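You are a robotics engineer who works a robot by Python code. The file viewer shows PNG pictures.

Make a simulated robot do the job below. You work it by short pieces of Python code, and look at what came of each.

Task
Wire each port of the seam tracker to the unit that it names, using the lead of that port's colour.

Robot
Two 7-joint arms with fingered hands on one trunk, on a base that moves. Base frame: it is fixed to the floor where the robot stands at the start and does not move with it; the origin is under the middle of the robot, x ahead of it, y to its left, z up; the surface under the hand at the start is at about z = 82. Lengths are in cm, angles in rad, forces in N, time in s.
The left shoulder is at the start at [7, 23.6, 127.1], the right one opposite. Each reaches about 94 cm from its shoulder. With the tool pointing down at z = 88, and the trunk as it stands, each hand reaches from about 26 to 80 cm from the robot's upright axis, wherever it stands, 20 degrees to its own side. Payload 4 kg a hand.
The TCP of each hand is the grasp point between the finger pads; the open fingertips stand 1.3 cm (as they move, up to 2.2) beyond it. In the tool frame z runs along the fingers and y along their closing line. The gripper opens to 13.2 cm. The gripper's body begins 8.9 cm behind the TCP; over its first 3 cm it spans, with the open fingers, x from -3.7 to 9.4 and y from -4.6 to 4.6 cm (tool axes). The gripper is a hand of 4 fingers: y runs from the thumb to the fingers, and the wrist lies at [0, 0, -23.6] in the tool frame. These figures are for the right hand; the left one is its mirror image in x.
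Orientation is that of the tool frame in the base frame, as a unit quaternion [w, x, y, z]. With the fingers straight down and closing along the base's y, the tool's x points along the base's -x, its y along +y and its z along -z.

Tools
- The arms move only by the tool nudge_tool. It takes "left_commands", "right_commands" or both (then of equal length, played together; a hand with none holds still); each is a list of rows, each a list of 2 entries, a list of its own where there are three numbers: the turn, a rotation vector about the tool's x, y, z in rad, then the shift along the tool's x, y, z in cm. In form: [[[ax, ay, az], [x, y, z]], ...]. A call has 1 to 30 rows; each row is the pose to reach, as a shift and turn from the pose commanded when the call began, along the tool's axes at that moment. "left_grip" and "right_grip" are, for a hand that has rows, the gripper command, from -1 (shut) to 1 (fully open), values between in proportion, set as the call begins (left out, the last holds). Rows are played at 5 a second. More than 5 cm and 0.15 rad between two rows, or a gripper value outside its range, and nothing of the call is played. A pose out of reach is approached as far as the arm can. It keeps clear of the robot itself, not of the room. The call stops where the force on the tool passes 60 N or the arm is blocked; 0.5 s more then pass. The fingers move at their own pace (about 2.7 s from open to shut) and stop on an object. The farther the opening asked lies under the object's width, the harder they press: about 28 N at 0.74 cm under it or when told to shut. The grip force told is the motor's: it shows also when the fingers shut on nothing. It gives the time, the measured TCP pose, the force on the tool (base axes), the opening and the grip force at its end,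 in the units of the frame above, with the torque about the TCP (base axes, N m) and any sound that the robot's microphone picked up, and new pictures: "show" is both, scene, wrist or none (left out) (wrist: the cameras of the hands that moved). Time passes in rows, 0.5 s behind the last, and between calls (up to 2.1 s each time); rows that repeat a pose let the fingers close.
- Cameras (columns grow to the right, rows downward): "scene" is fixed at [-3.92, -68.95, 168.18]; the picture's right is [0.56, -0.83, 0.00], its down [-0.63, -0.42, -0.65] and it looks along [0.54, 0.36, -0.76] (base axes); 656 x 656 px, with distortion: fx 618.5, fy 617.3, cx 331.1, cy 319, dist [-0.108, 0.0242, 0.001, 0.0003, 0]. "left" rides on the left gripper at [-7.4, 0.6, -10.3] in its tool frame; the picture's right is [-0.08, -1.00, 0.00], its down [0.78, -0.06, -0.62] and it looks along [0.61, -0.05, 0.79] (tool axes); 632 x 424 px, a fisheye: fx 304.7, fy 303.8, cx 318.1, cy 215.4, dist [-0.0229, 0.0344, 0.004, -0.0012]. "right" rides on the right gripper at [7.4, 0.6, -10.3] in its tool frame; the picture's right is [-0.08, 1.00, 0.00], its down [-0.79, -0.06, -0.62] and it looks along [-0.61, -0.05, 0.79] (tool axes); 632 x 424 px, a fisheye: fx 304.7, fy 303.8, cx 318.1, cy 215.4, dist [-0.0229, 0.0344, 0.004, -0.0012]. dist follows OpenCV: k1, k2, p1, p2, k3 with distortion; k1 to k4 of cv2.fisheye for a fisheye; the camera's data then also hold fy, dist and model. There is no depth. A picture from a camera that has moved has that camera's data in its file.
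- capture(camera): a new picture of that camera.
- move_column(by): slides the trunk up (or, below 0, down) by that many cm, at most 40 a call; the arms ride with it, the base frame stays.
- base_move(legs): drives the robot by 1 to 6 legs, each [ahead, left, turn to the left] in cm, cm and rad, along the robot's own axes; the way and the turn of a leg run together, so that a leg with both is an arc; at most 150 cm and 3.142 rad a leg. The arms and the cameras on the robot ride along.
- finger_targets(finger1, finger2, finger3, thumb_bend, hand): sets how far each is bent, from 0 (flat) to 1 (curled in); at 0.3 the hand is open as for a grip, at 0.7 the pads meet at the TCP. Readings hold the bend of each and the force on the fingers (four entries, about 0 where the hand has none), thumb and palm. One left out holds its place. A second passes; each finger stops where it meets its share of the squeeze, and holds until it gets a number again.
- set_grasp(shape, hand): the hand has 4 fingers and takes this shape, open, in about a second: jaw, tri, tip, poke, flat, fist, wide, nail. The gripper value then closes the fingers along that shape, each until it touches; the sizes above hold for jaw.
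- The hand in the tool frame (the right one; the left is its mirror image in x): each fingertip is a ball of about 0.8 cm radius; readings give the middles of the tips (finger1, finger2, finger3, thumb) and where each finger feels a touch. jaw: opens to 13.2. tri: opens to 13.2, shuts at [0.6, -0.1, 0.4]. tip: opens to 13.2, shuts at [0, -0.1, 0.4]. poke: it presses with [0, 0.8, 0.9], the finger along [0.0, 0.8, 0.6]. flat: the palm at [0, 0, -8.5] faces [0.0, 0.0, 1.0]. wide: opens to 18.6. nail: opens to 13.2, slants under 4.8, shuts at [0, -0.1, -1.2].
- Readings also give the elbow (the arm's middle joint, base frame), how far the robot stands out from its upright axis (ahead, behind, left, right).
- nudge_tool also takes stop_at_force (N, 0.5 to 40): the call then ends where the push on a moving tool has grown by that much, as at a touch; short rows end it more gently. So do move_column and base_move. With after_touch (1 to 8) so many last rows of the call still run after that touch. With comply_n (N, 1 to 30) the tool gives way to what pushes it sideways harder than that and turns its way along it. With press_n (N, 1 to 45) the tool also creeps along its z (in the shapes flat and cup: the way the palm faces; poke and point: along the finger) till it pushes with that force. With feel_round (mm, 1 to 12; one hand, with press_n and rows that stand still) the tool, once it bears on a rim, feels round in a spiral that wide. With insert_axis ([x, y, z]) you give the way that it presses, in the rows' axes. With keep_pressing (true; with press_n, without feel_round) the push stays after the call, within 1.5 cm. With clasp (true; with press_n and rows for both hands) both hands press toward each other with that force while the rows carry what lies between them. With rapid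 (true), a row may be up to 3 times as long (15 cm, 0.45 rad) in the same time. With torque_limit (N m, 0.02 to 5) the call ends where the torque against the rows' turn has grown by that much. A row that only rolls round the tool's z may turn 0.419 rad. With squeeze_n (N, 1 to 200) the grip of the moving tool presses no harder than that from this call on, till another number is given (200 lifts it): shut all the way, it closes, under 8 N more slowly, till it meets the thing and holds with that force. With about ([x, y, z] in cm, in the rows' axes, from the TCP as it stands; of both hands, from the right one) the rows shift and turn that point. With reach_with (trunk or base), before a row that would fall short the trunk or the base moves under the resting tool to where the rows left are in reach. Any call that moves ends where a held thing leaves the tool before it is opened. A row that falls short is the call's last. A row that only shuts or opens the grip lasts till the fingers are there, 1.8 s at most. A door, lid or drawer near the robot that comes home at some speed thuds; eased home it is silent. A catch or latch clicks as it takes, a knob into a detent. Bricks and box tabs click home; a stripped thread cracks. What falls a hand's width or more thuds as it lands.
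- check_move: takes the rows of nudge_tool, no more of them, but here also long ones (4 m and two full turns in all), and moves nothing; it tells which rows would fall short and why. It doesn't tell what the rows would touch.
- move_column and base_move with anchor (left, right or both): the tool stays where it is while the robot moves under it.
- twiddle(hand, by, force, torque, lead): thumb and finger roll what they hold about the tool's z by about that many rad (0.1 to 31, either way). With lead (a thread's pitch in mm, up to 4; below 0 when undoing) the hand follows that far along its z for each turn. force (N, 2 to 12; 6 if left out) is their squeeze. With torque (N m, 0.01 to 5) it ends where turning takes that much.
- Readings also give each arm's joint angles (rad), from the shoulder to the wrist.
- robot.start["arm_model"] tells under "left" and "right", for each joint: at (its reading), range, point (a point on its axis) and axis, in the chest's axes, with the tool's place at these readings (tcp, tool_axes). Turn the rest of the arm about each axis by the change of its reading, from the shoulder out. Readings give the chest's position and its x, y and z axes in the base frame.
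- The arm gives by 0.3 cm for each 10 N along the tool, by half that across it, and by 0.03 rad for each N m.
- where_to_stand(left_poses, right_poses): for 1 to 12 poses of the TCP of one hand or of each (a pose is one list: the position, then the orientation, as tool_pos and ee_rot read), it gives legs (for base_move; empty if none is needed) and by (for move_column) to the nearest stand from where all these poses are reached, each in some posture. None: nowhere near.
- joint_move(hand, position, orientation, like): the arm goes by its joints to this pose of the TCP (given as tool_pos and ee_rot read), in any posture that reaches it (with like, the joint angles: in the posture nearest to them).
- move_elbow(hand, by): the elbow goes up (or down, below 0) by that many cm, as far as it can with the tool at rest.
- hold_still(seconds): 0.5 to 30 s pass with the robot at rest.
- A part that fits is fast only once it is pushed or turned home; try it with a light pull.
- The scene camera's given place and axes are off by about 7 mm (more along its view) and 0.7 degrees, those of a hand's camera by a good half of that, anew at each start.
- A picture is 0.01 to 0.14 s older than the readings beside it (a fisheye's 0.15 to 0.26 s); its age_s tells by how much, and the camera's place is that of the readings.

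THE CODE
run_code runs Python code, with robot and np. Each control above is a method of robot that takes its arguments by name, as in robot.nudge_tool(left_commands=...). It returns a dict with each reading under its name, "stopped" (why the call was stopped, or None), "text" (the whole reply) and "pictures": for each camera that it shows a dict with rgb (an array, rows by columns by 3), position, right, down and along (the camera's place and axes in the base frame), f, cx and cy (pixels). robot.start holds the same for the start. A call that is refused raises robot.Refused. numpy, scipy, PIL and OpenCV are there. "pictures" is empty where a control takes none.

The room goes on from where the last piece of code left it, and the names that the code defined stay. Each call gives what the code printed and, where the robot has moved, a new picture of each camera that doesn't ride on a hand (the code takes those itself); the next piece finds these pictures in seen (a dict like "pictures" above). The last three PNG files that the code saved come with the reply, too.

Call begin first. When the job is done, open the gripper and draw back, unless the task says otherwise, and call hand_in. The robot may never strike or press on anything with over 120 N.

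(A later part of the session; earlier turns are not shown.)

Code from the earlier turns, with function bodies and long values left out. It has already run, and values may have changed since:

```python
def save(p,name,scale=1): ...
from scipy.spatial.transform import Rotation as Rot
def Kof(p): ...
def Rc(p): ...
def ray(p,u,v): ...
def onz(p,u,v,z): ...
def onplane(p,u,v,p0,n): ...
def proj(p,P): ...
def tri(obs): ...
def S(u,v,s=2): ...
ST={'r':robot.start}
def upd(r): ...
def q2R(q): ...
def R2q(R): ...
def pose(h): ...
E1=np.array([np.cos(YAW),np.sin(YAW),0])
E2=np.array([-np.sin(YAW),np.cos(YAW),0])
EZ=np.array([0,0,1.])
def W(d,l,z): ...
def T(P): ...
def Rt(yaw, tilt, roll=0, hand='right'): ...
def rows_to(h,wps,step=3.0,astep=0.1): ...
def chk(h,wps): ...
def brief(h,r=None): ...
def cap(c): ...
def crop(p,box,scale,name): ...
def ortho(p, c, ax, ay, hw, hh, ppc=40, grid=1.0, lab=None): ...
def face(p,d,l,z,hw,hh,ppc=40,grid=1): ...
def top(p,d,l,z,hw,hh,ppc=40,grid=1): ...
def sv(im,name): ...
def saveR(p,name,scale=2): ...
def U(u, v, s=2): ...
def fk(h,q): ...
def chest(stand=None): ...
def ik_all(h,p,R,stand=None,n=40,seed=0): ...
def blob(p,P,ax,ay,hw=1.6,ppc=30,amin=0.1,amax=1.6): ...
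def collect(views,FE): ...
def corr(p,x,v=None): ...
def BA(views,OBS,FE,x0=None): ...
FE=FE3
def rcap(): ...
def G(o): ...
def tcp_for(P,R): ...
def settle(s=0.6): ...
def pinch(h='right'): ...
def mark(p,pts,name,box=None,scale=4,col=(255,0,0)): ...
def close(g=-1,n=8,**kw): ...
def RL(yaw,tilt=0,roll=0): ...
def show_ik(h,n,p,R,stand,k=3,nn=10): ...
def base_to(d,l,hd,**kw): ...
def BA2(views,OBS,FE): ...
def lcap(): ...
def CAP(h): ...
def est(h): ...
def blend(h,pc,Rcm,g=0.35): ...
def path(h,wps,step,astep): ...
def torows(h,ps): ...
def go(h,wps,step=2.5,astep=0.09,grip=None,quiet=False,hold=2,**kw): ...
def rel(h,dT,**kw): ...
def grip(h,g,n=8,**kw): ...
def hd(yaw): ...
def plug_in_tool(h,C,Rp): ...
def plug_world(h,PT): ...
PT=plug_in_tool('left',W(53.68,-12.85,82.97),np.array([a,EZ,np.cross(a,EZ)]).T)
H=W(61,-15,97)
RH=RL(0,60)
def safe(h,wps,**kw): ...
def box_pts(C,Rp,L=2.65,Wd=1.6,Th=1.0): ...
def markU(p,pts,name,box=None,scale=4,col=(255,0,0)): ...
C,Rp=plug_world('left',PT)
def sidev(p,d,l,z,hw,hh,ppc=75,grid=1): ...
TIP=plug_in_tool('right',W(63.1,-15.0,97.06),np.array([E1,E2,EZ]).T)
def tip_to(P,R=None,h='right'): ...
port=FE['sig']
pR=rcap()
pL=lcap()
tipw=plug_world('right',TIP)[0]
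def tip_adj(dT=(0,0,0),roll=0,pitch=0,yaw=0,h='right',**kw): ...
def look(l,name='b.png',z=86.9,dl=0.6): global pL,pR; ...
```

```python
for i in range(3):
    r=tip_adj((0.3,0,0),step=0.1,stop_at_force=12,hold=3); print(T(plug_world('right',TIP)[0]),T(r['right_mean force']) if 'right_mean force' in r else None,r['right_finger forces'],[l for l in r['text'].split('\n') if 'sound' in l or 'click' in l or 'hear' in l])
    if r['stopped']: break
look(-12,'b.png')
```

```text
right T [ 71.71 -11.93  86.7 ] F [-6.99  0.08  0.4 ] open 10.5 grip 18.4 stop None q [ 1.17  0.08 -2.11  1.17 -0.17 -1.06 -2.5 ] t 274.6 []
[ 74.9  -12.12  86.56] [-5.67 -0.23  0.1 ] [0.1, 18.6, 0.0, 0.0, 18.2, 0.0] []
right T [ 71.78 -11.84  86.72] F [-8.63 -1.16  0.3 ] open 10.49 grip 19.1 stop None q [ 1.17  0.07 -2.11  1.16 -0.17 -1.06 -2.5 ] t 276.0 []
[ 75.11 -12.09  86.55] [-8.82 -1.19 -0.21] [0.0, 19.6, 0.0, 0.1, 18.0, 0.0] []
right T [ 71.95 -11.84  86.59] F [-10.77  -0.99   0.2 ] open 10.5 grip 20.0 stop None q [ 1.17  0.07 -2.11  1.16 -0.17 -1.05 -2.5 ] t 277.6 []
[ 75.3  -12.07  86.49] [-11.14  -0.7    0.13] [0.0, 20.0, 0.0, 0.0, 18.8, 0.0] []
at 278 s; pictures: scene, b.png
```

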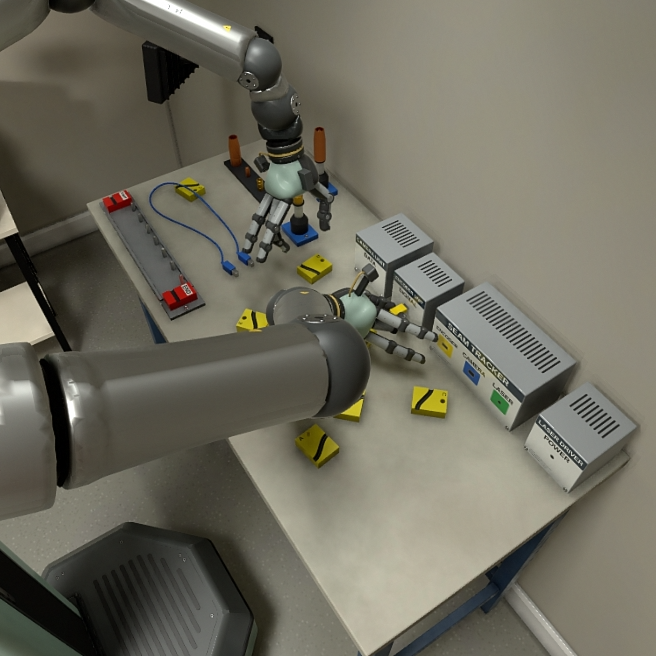

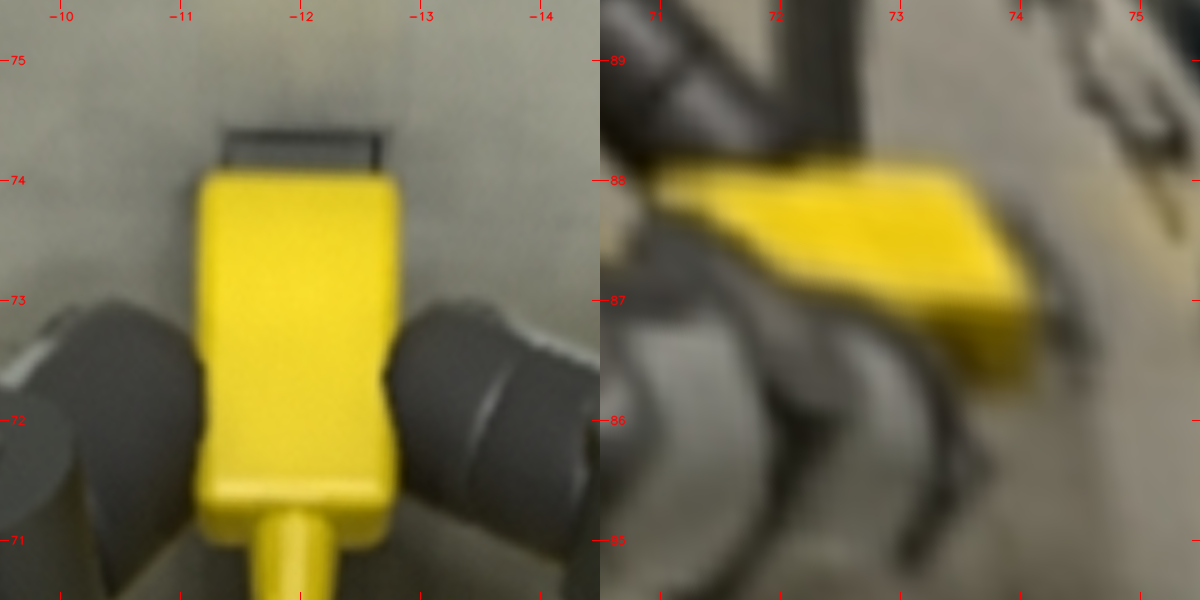

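```python
def push(n,dd=0.3,lim=22,h='right'):
    for i in range(n):
        r=tip_adj((dd,0,0),step=0.1,hold=3,quiet=True,h=h)
        F=T(r.get(h+'_mean force',r[h+'_force']))
        print('tcp',T(r[h+'_tool_pos']),'F',F,r[h+'_finger forces'],r.get(h+'_touch'),[(k,v) for k,v in r.items() if k not in robot.start and 'touch' not in k and 'mean' not in k and 'allow' not in k],r['stopped'])
        if r['stopped'] or -F[0]>lim: break
    return r
r=push(3,lim=18)
look(-12,'b.png')
```

```text
tcp [ 72.3  -11.82  86.58] F [-9.61 -0.28  0.02] [0.1, 19.4, 0.0, 0.0, 19.2, 0.0] [None, [0.0, 0.95, 0.4], None, [0.0, -0.82, 0.2]] [('heard', 'snap')] None
tcp [ 72.39 -11.9   86.57] F [-14.71  -1.71  -0.14] [0.0, 20.9, 0.0, 0.0, 19.5, 0.0] [None, [0.03, 0.84, 0.31], None, [0.06, -0.81, 0.26]] [] None
tcp [ 72.63 -11.89  86.7 ] F [-17.9   -2.77   0.6 ] [0.1, 22.9, 0.1, 0.0, 20.1, 0.0] [None, [0.06, 0.87, 0.41], None, [-0.01, -0.79, 0.33]] [] None
at 282 s; pictures: scene, b.png
```

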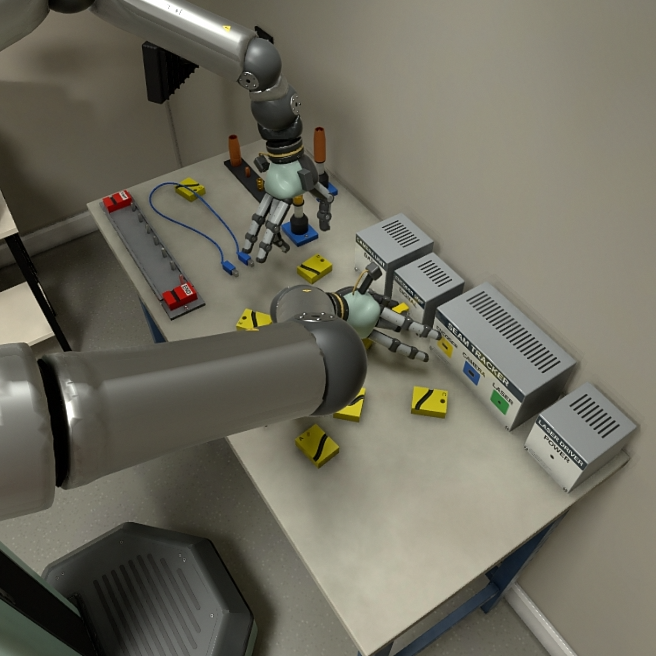

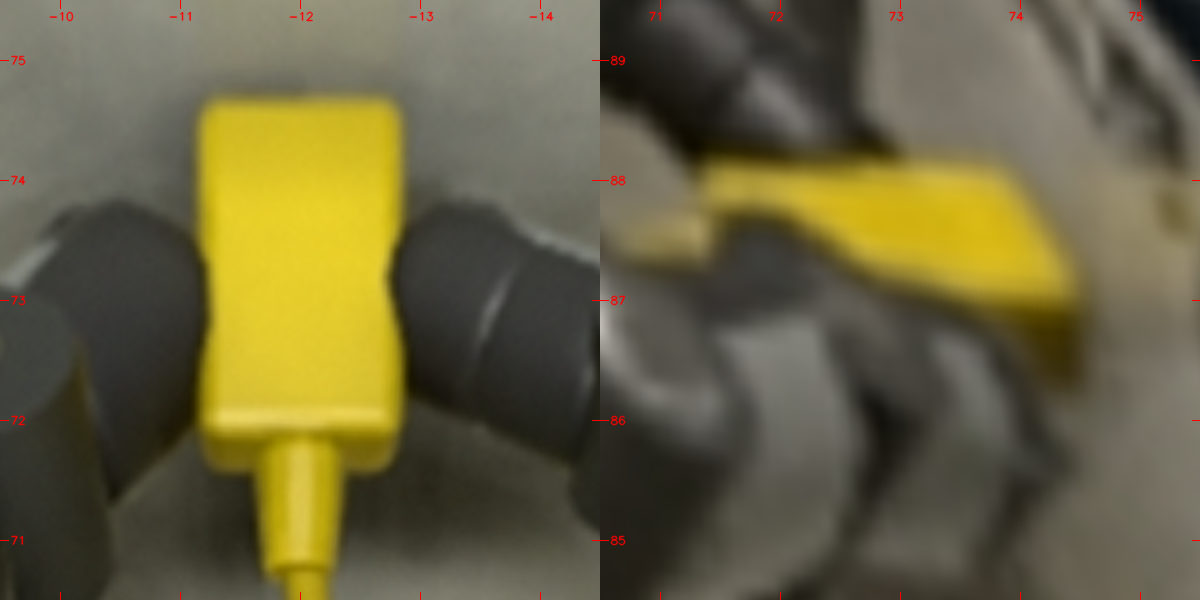

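```python
def Fm(h='right'):
    r=ST['r']; return T(r.get(h+'_mean force',r[h+'_force']))
def relax(target=0,h='right',tol=0.8,n=10,k=0.035):
    for i in range(n):
        F=Fm(h); e=F-np.array([target,0,0])
        if abs(e[0])<tol and np.abs(e[1:]).max()<1.5: break
        d=np.clip(e*np.array([k,0.02,0.02]),-0.3,0.3)
        r=rel(h,d,step=0.15,hold=4,quiet=True); print('  F',Fm(h),'tcp',T(r[h+'_tool_pos']),r.get('heard'))
relax(3.0); look(-12,'a.png'); relax(0)
grip('right',G(3.2),n=8); print(ST['r']['right_shape'])
rel('right',(-3,0,2.5),step=0.7,stop_at_force=4); settle()
look(-12,'b.png'); save(pR,'c.png',2)
```

```text
F [-11.53  -0.84   0.1 ] tcp [ 72.48 -11.83  86.67] None
  F [-8.35  0.28  0.42] tcp [ 72.47 -11.85  86.64] None
  F [-0.91  1.62 -0.12] tcp [ 72.37 -11.93  86.62] None
  F [1.69 1.35 0.08] tcp [ 72.35 -11.93  86.61] None
  F [2.05 1.41 0.51] tcp [ 72.34 -11.93  86.6 ] None
  F [ 2.26 -0.85  0.78] tcp [ 72.34 -11.9   86.59] None
  F [ 2.7  -0.37  0.03] tcp [ 72.34 -11.91  86.62] None
  F [-0.28 -0.11 -0.1 ] tcp [ 72.5  -11.95  86.79] None
right T [ 72.55 -11.95  86.92] F [ 0.5  -0.66  0.  ] open 3.17 grip 0.1 stop None q [ 1.18  0.07 -2.11  1.15 -0.18 -1.05 -2.5 ] t 295.2 []
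[[2.29, 10.19, -1.32], [0.04, 2.29, 0.52], [-2.26, 10.27, -1.22], [0.0, -2.54, 0.3]] [0.1, 0.1, 0.0, 0.0, 0.1, 0.0] None
tip
right T [ 69.35 -11.93  89.35] F [0.67 0.72 0.2 ] open 3.17 grip 0.0 stop None q [ 1.21  0.14 -2.07  1.34 -0.23 -1.17 -2.48] t 297.7 []
at 298 s; pictures: scene, a.png, b.png, c.png
```

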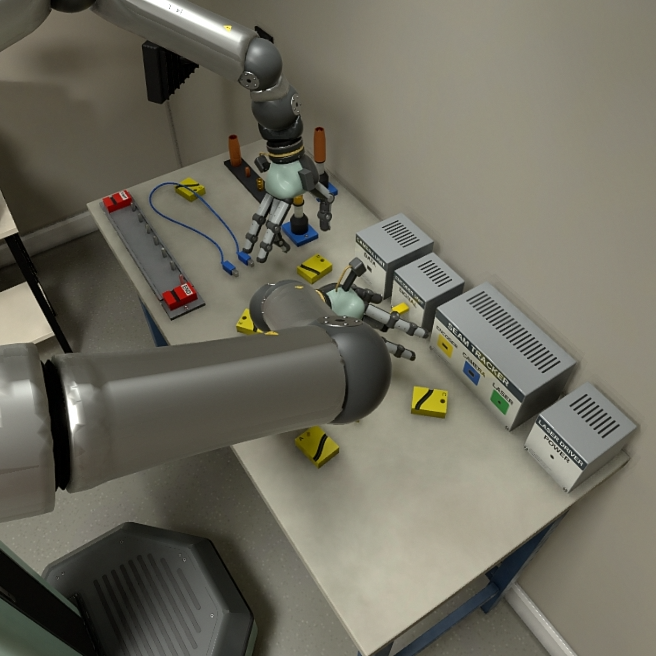

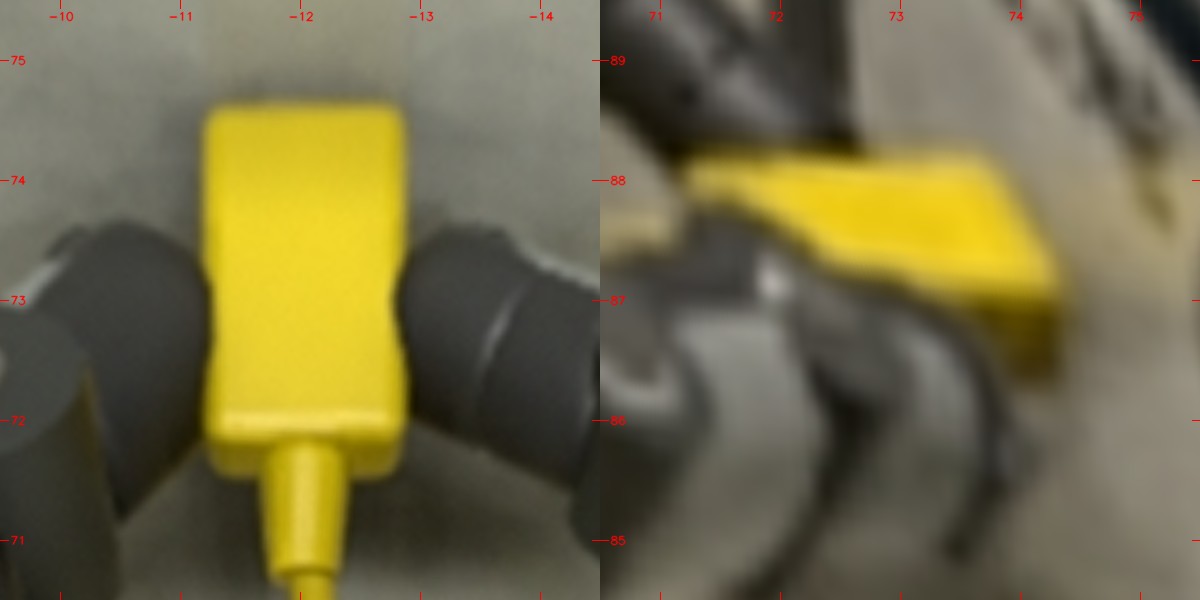

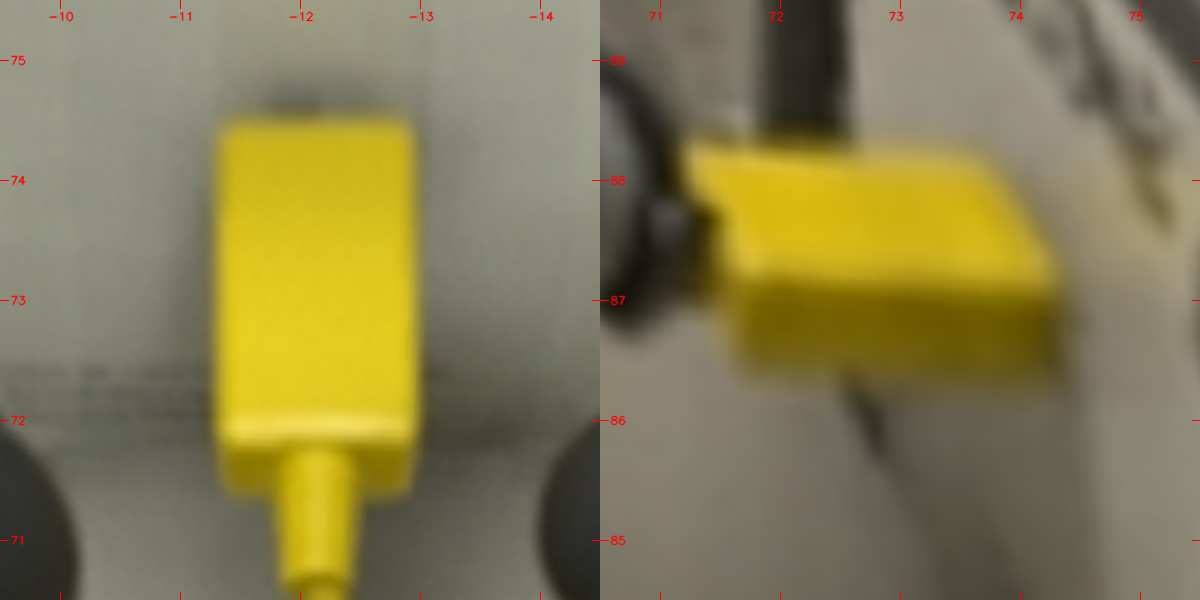

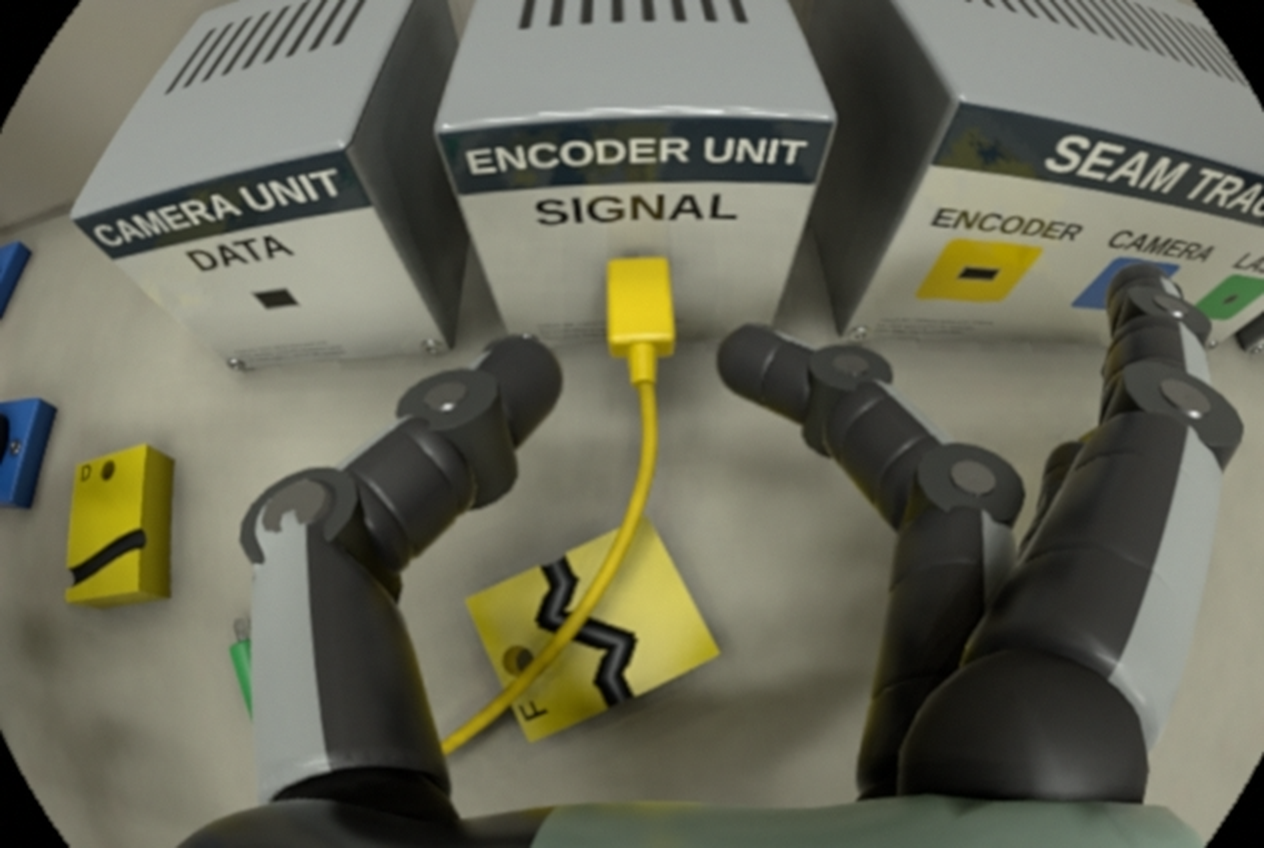

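```python
PARK=(W(58,-40,104),RL(0,50))
safe('right',[(W(65,-16,96),RH),(W(60,-30,102),RL(0,55)),PARK],step=2.5)
R=RL(-89)
safe('left',[(W(52,-4,97),RL(-85,5)),(tcp_for(W(43,-15,88),R),R)],grip=G(2.4)); settle(1.5)
p=lcap(); saveR(p,'a.png'); sv(top(p,43,-14.5,83.75,4,4,90),'b.png')
```

```text
right T [ 57.82 -40.02 103.82] F [ 0.21 -0.24  0.1 ] open 3.18 grip 0.0 stop None q [ 1.54  1.2  -2.02  2.27 -0.42 -0.97 -2.62] t 302.8 []
left T [ 42.84 -15.    88.41] F [-0.26 -0.66  0.5 ] open 2.46 grip 0.0 stop None q [ 1.53  0.04 -2.11  1.7  -1.03 -0.11  0.09] t 306.9 []
at 308 s; pictures: scene, a.png, b.png
```

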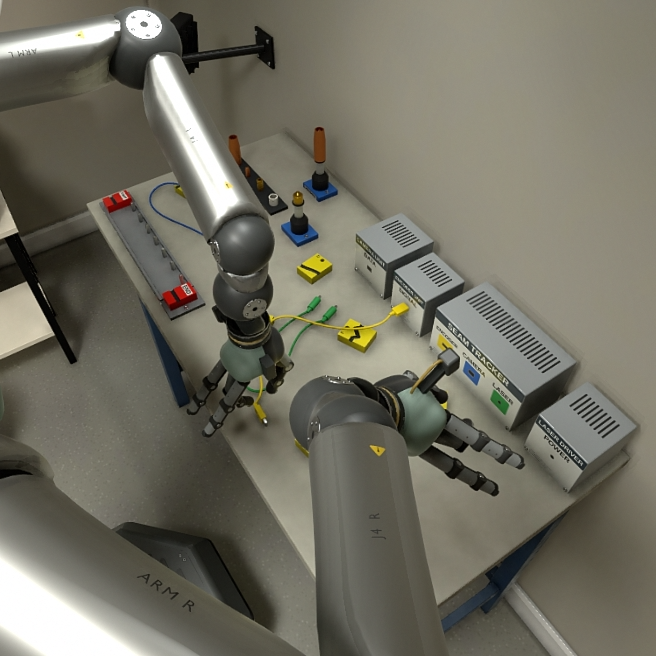

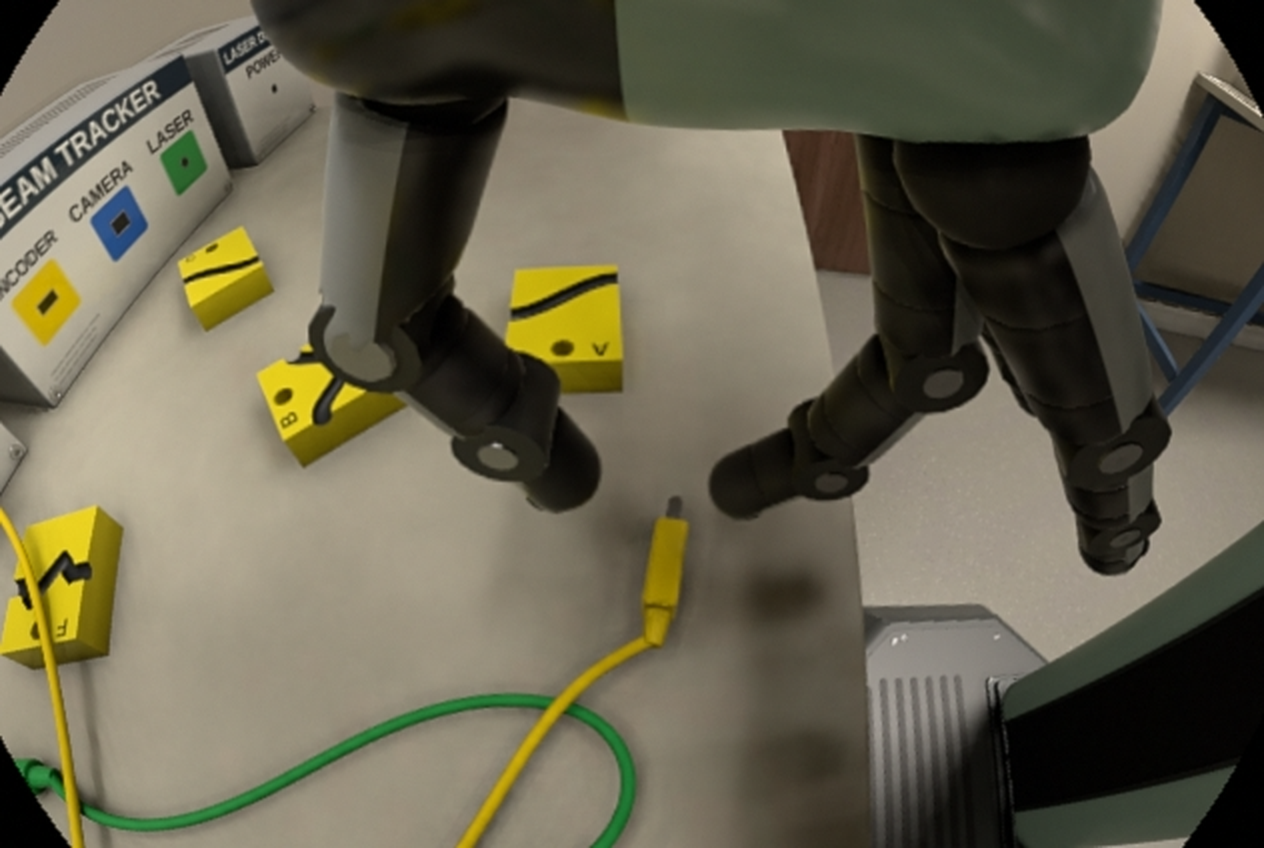

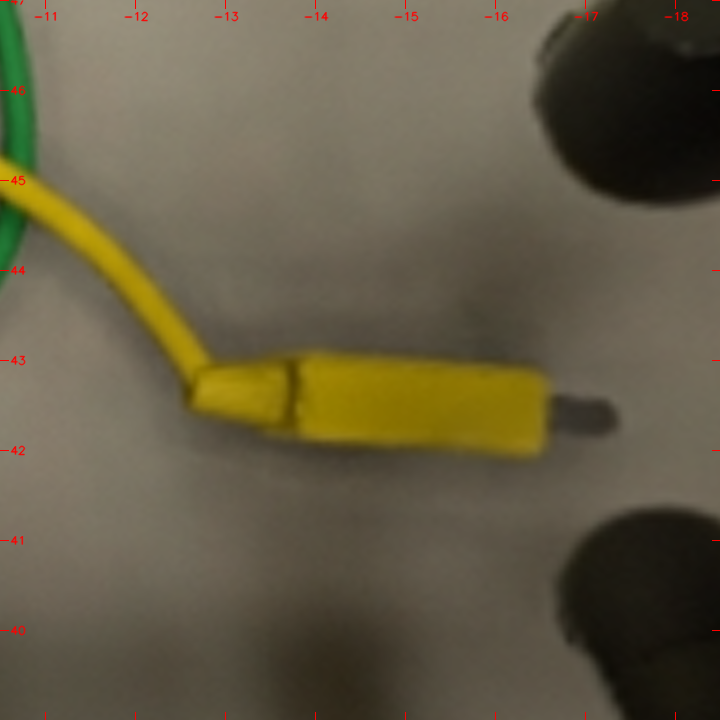

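```python
def pick_left(d,l,yaw,zc=82.97,fwd=0.7,zp=83.3,sq=12):
    global PT
    R=RL(yaw); P=W(d,l,zp)+hd(yaw)*fwd
    go('left',(tcp_for(P+EZ*2.0,R),R),step=1.0,quiet=True)
    go('left',(tcp_for(P,R),R),step=0.5,stop_at_force=3); print(T(pinch('left')),T(P))
    a=mark(lcap(),[pinch('left')],None,scale=3)
    grip('left',-1,squeeze_n=sq)
    b=mark(lcap(),[pinch('left')],None,scale=3)
    sv(np.hstack([a,b]),'a.png')
    a=hd(yaw); PT=plug_in_tool('left',W(d,l,zc),np.array([a,EZ,np.cross(a,EZ)]).T); print(PT[0])
pick_left(42.5,-15.22,-94.3)
rel('left',(1,0,5),step=0.8); settle(); saveR(lcap(),'b.png',1.5); crop(cap('scene'),(200,270,440,450),4,'c.png')
```

```text
left T [ 42.29 -15.94  83.77] F [-0.17  0.15  1.5 ] open 2.46 grip 0.1 stop None q [ 1.45 -0.02 -2.17  1.6  -0.97 -0.15 -0.04] t 311.1 []
[ 42.42 -15.97  83.36] [ 42.45 -15.92  83.3 ]
left T [ 42.3  -15.95  83.78] F [ 0.11  0.26 -0.2 ] open 0.72 grip 12.1 stop None q [ 1.45 -0.02 -2.17  1.6  -0.97 -0.15 -0.04] t 313.5 []
[[-2.3, 8.71, -0.01], [0.04, 1.01, 0.49], [2.26, 8.62, 0.1], [-0.05, -1.2, 0.27]] [0.0, 10.7, 0.0, 0.0, 10.7, 0.0] [None, [0.02, 0.48, 0.39], None, [0.01, -0.48, 0.35]]
[-0.71 -0.12  0.77]
left T [ 43.36 -15.83  88.82] F [-0.54 -0.01 -0.2 ] open 0.72 grip 12.1 stop None q [ 1.54  0.02 -2.1   1.68 -1.04 -0.09 -0.01] t 315.4 []
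at 316 s; pictures: scene, a.png, b.png, c.png
```

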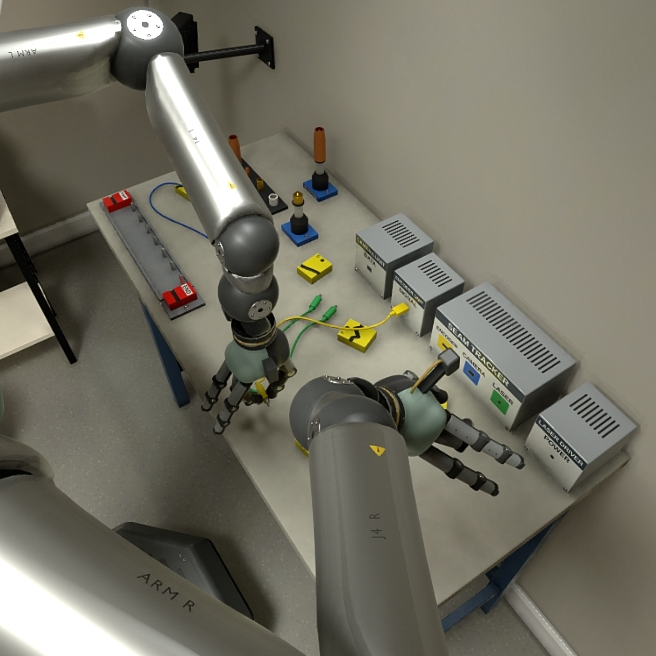

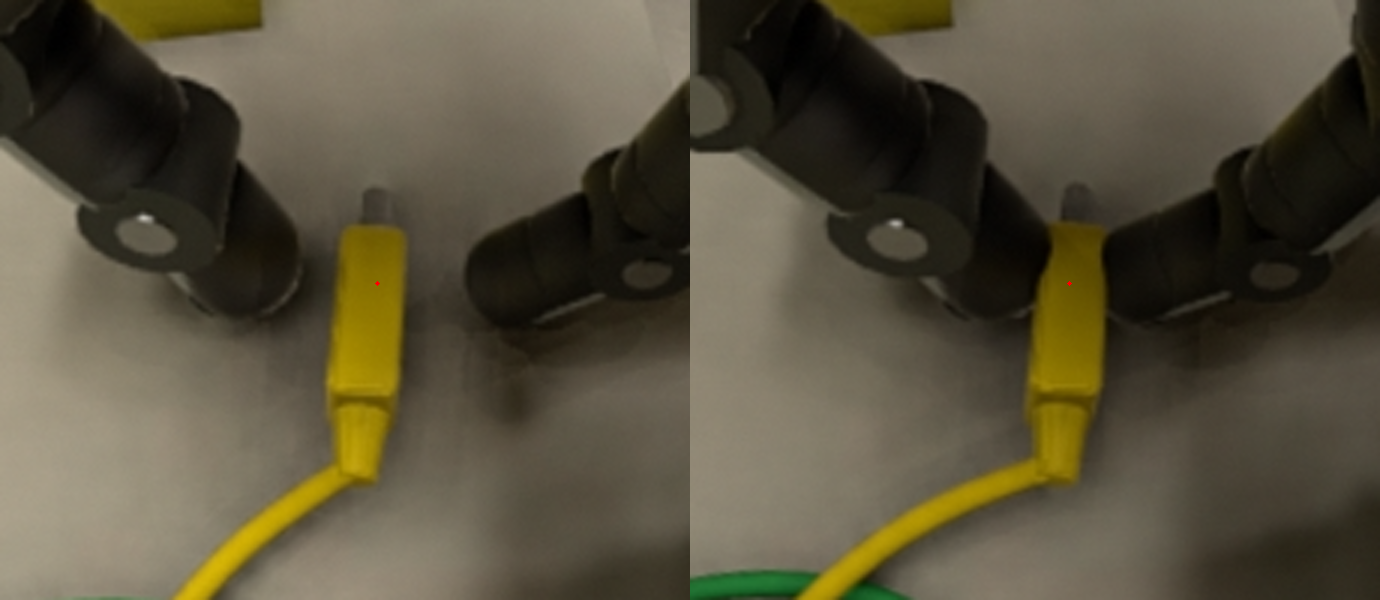

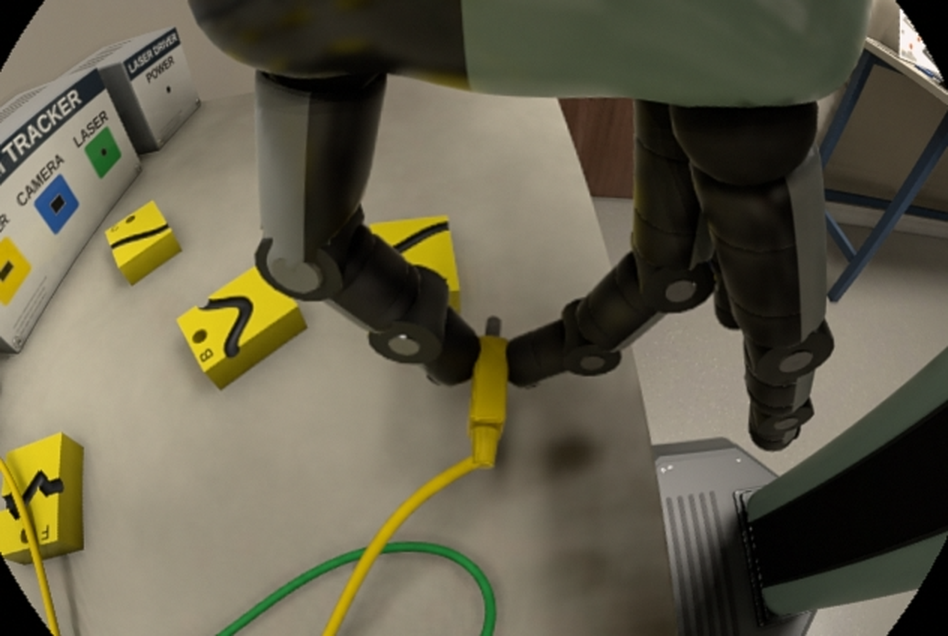

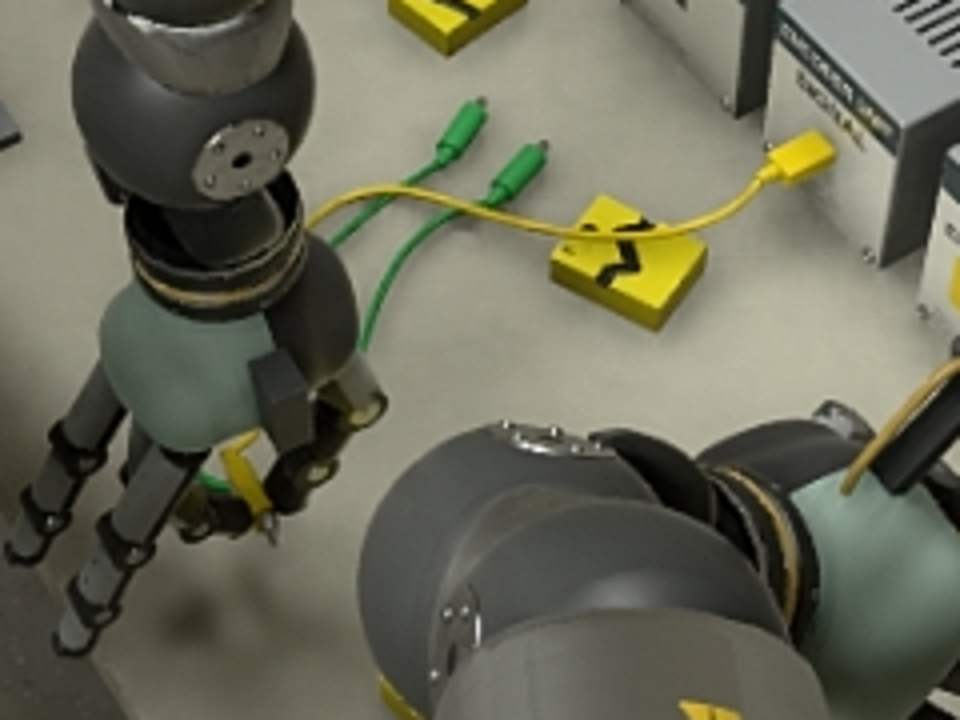

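```python
R1=RL(-40,0,-25); R2=RL(0,0,-90)
safe('left',[(W(52,-15,92),R1)],step=1.2,astep=0.07); crop(cap('scene'),(200,250,440,450),4,'a.png')
safe('left',[(H-R2@PT[0],R2)],step=1.2,astep=0.07); settle()
print(ST['r']['left_finger forces'])
pL=lcap(); saveR(pL,'b.png',1.5); crop(cap('scene'),(200,250,440,450),4,'c.png')
```

```text
left T [ 52.1  -14.74  92.04] F [ 0.89 -0.06 -0.3 ] open 0.72 grip 12.0 stop None q [ 1.41  0.23 -1.85  1.27 -1.06  0.34  0.37] t 319.6 []
left T [ 61.74 -14.27  97.02] F [-1.04 -0.88  0.9 ] open 0.71 grip 11.6 stop None q [ 0.88  0.36 -1.3   0.76 -0.63  1.12  0.4 ] t 324.8 []
[0.0, 10.6, 0.0, 0.0, 10.8, 0.0]
at 325 s; pictures: scene, a.png, b.png, c.png
```

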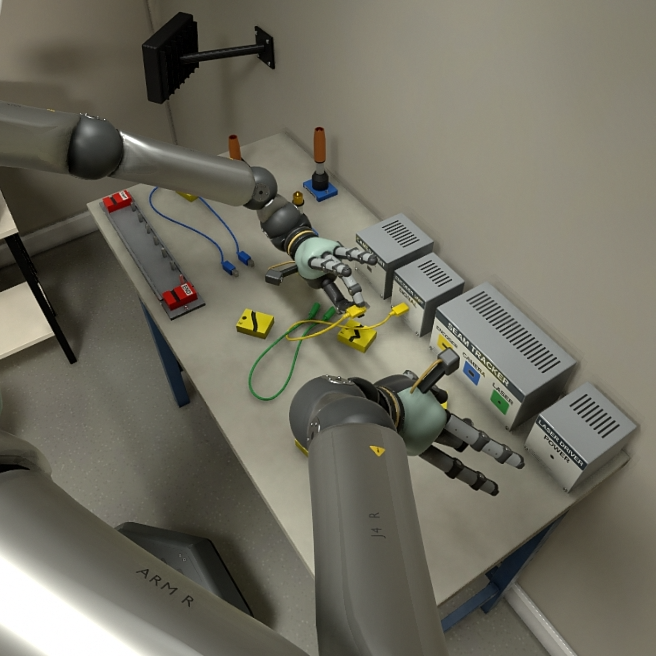

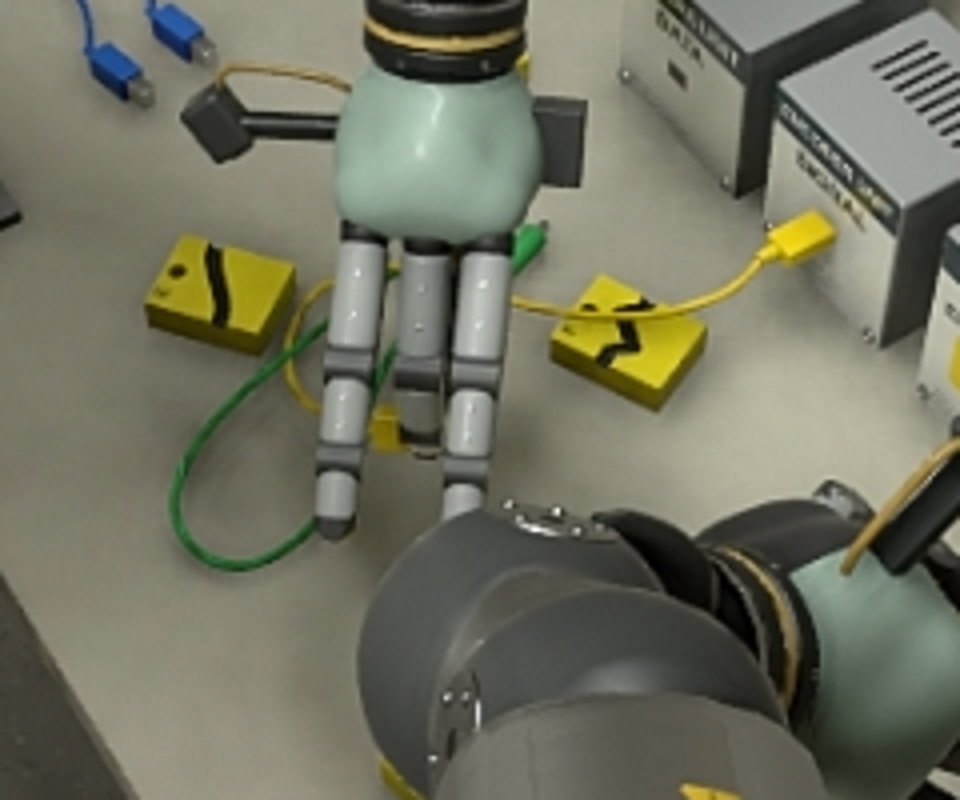

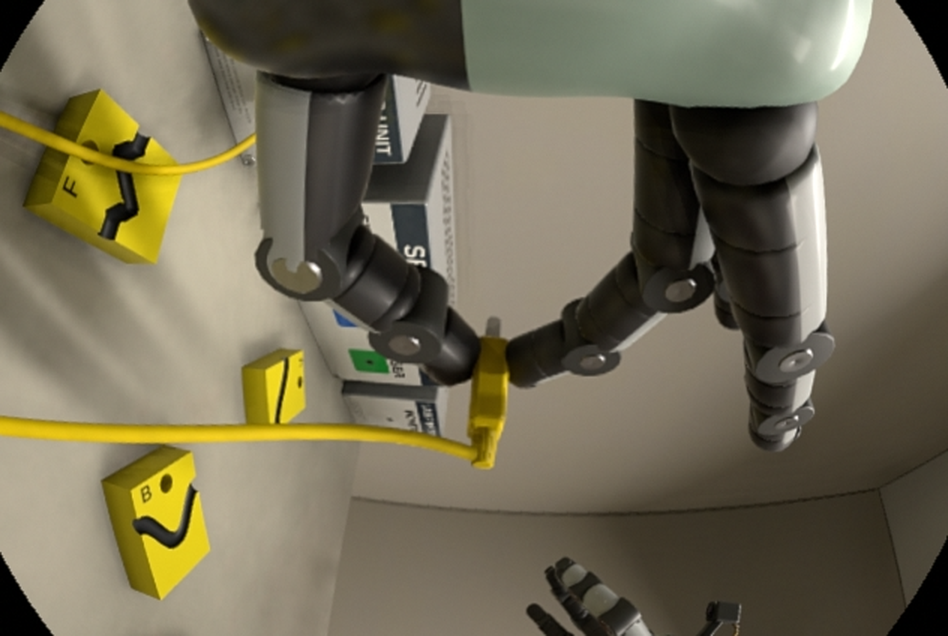

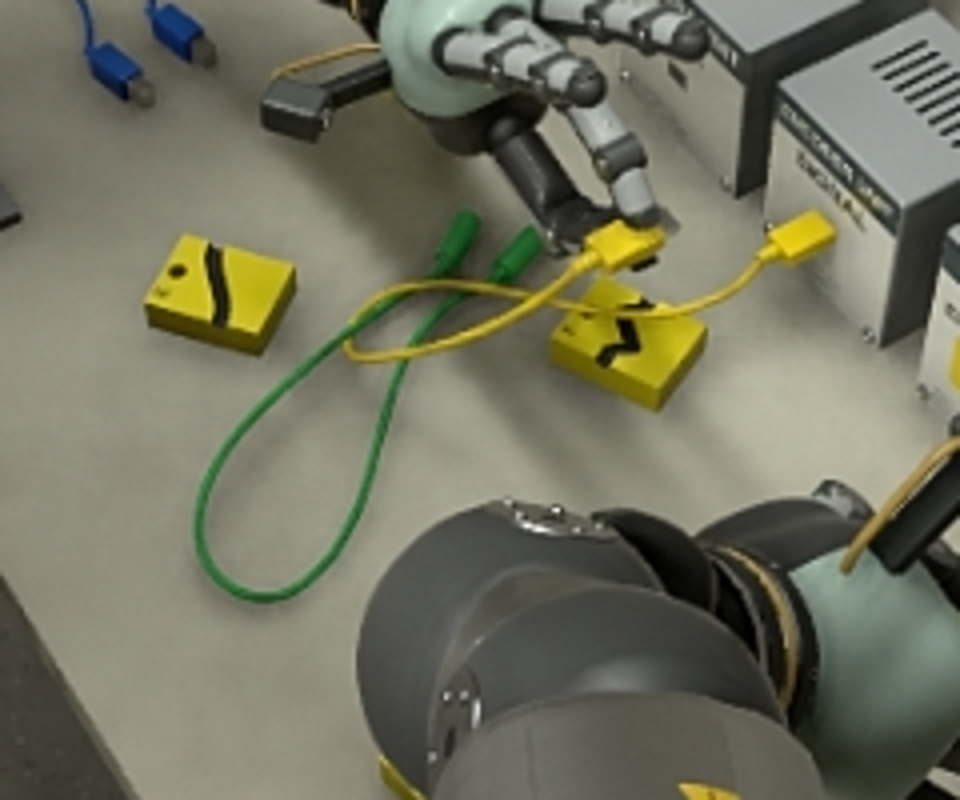

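```python
def hand_approach(hw=0.8,ht=0.5):
    global C,Rp,pR,pL
    C,Rp=plug_world('left',PT); c=T(C); print('C',c)
    Pg=C-Rp[:,0]*0.7
    safe('right',[(W(c[0]-7,c[1]-13,c[2]+5),RH),(tcp_for(Pg-RH[:,2]*5,RH),RH)],step=2,stop_at_force=6,grip=G(2.9)); settle()
    pR=rcap(); pL=lcap()
    sv(np.hstack([top(pR,c[0],c[1],c[2]+ht+0.07,3,3,100),sidev(pL,c[0],c[1]+hw,c[2],3,3,100)]),'a.png'); save(pR,'b.png',1.5)
hand_approach()
```

```text
C [ 61.01 -15.01  96.97]
right T [ 55.46 -15.06  99.77] F [-0.49  0.12  0.6 ] open 3.09 grip 0.1 stop None q [ 1.22  0.42 -1.98  2.03 -0.14 -1.59 -2.63] t 336.9 []
at 338 s; pictures: scene, a.png, b.png
```

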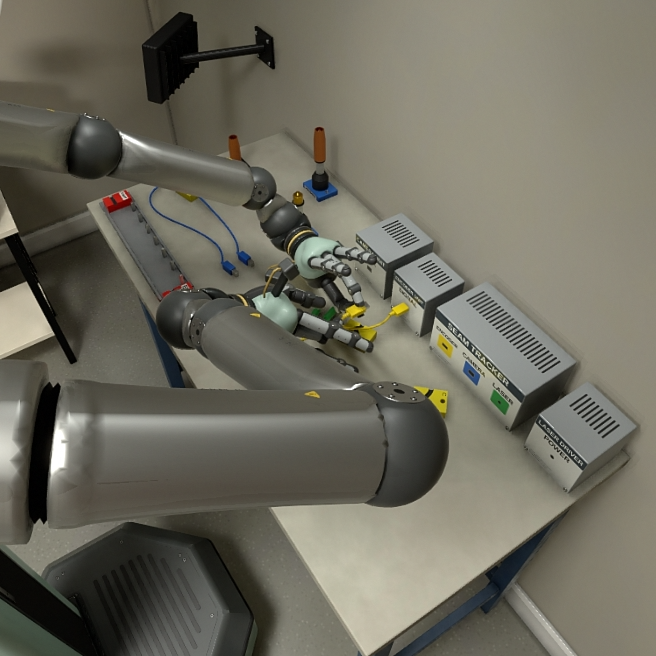

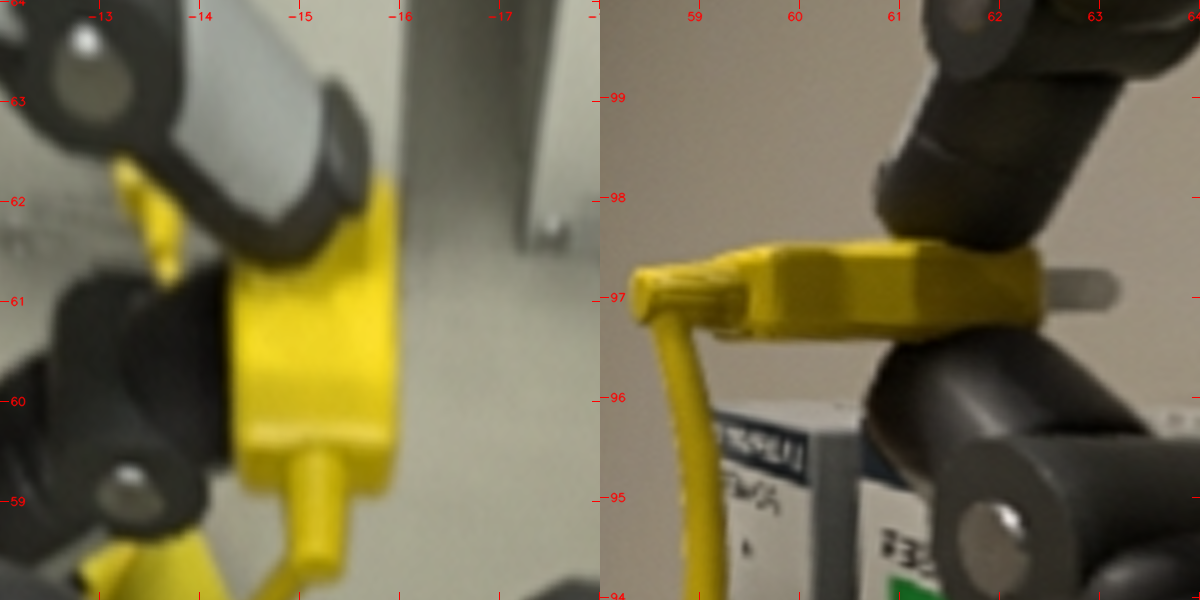

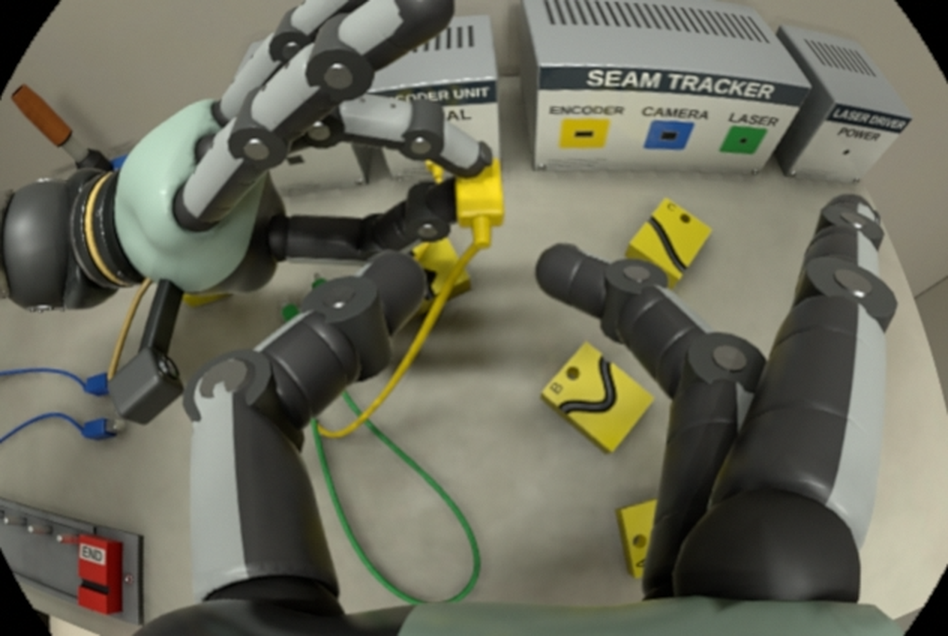

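```python
def hand_take(Pg,hw=0.8,ht=0.5):
    global pR,pL
    Pg=Pg+E2*0.18
    go('right',(tcp_for(Pg-RH[:,2]*2,RH),RH),step=0.8,stop_at_force=3,quiet=True)
    r=go('right',(tcp_for(Pg,RH),RH),step=0.4,stop_at_force=2.5); settle()
    print(T(pinch()),ST['r']['right_finger forces'],ST['r']['left_finger forces'])
    a=markU(rcap(),[pinch()],None,box=(230,110,410,270),scale=4)
    if r['stopped'] or max(ST['r']['right_finger forces'])>0.6: sv(a,'a.png'); raise RuntimeError('touch')
    r=grip('right',-1,n=10,squeeze_n=20); print(r['left_finger forces'],T(r['left_force']))
    b=markU(rcap(),[pinch()],None,box=(230,110,410,270),scale=4); sv(np.hstack([a,b]),'a.png')
    if not (1.1<r['right_opening']<1.8 and r['right_finger forces'][1]>12): raise RuntimeError('no grip')
    grip('left',G(3.8),n=8)
    rel('left',(1.5,4.5,0),step=0.8,stop_at_force=4)
    r=upd(robot.finger_targets(finger1=0,finger3=0,hand='right')); settle(1.0); print(ST['r']['right_finger forces'],ST['r'].get('right_touch'))
    pR=rcap(); pL=lcap(); c=T(C)
    sv(np.hstack([top(pR,c[0],c[1],c[2]+ht+0.07,3,3,100),sidev(pL,c[0],c[1]+hw,c[2],3,3,100)]),'b.png')
hand_take(W(60.38,-15.12,97.06))
```

```text
right T [ 59.93 -15.04  97.3 ] F [-0.07 -0.35 -0.3 ] open 3.09 grip 0.1 stop None q [ 1.25  0.38 -2.02  1.88 -0.14 -1.46 -2.58] t 341.1 []
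[ 60.29 -15.01  97.07] [0.0, 0.1, 0.1, 0.0, 0.1, 0.0] [0.0, 10.7, 0.0, 0.0, 10.9, 0.0]
right T [ 59.97 -15.05  97.27] F [ 1.26  0.1  -0.4 ] open 1.42 grip 19.9 stop None q [ 1.25  0.38 -2.02  1.88 -0.14 -1.45 -2.58] t 344.9 []
[[2.28, 7.72, 0.43], [0.04, 1.35, 0.39], [-2.27, 7.89, 0.35], [-0.07, -1.49, 0.3]] [0.1, 18.1, 0.0, 0.0, 18.2, 0.1] [None, [-0.09, 0.74, 0.42], None, [0.0, -0.89, 0.36]]
[0.0, 10.9, 0.0, 0.0, 10.6, 0.0] [-1.42 -0.49 -0.8 ]
left T [ 61.72 -14.3   97.02] F [-0.19 -0.84  0.  ] open 3.82 grip 0.0 stop None q [ 0.88  0.37 -1.3   0.78 -0.61  1.11  0.42] t 348.5 []
[[-2.29, 10.38, -1.2], [-0.01, 2.68, 0.52], [2.21, 9.66, -0.68], [-0.01, -2.82, 0.27]] [0.1, 0.0, 0.1, 0.0, 0.0, 0.0] None
left T [63.16 -9.75 96.99] F [-0.51 -0.33  0.  ] open 3.82 grip 0.0 stop None q [ 0.94  0.38 -1.4   0.65 -0.59  1.26  0.43] t 351.0 []
[0.1, 18.5, 0.1, 0.1, 18.5, 0.0] [None, [-0.02, 0.75, 0.42], None, [0.03, -0.94, 0.3]]
at 353 s; pictures: scene, a.png, b.png
```

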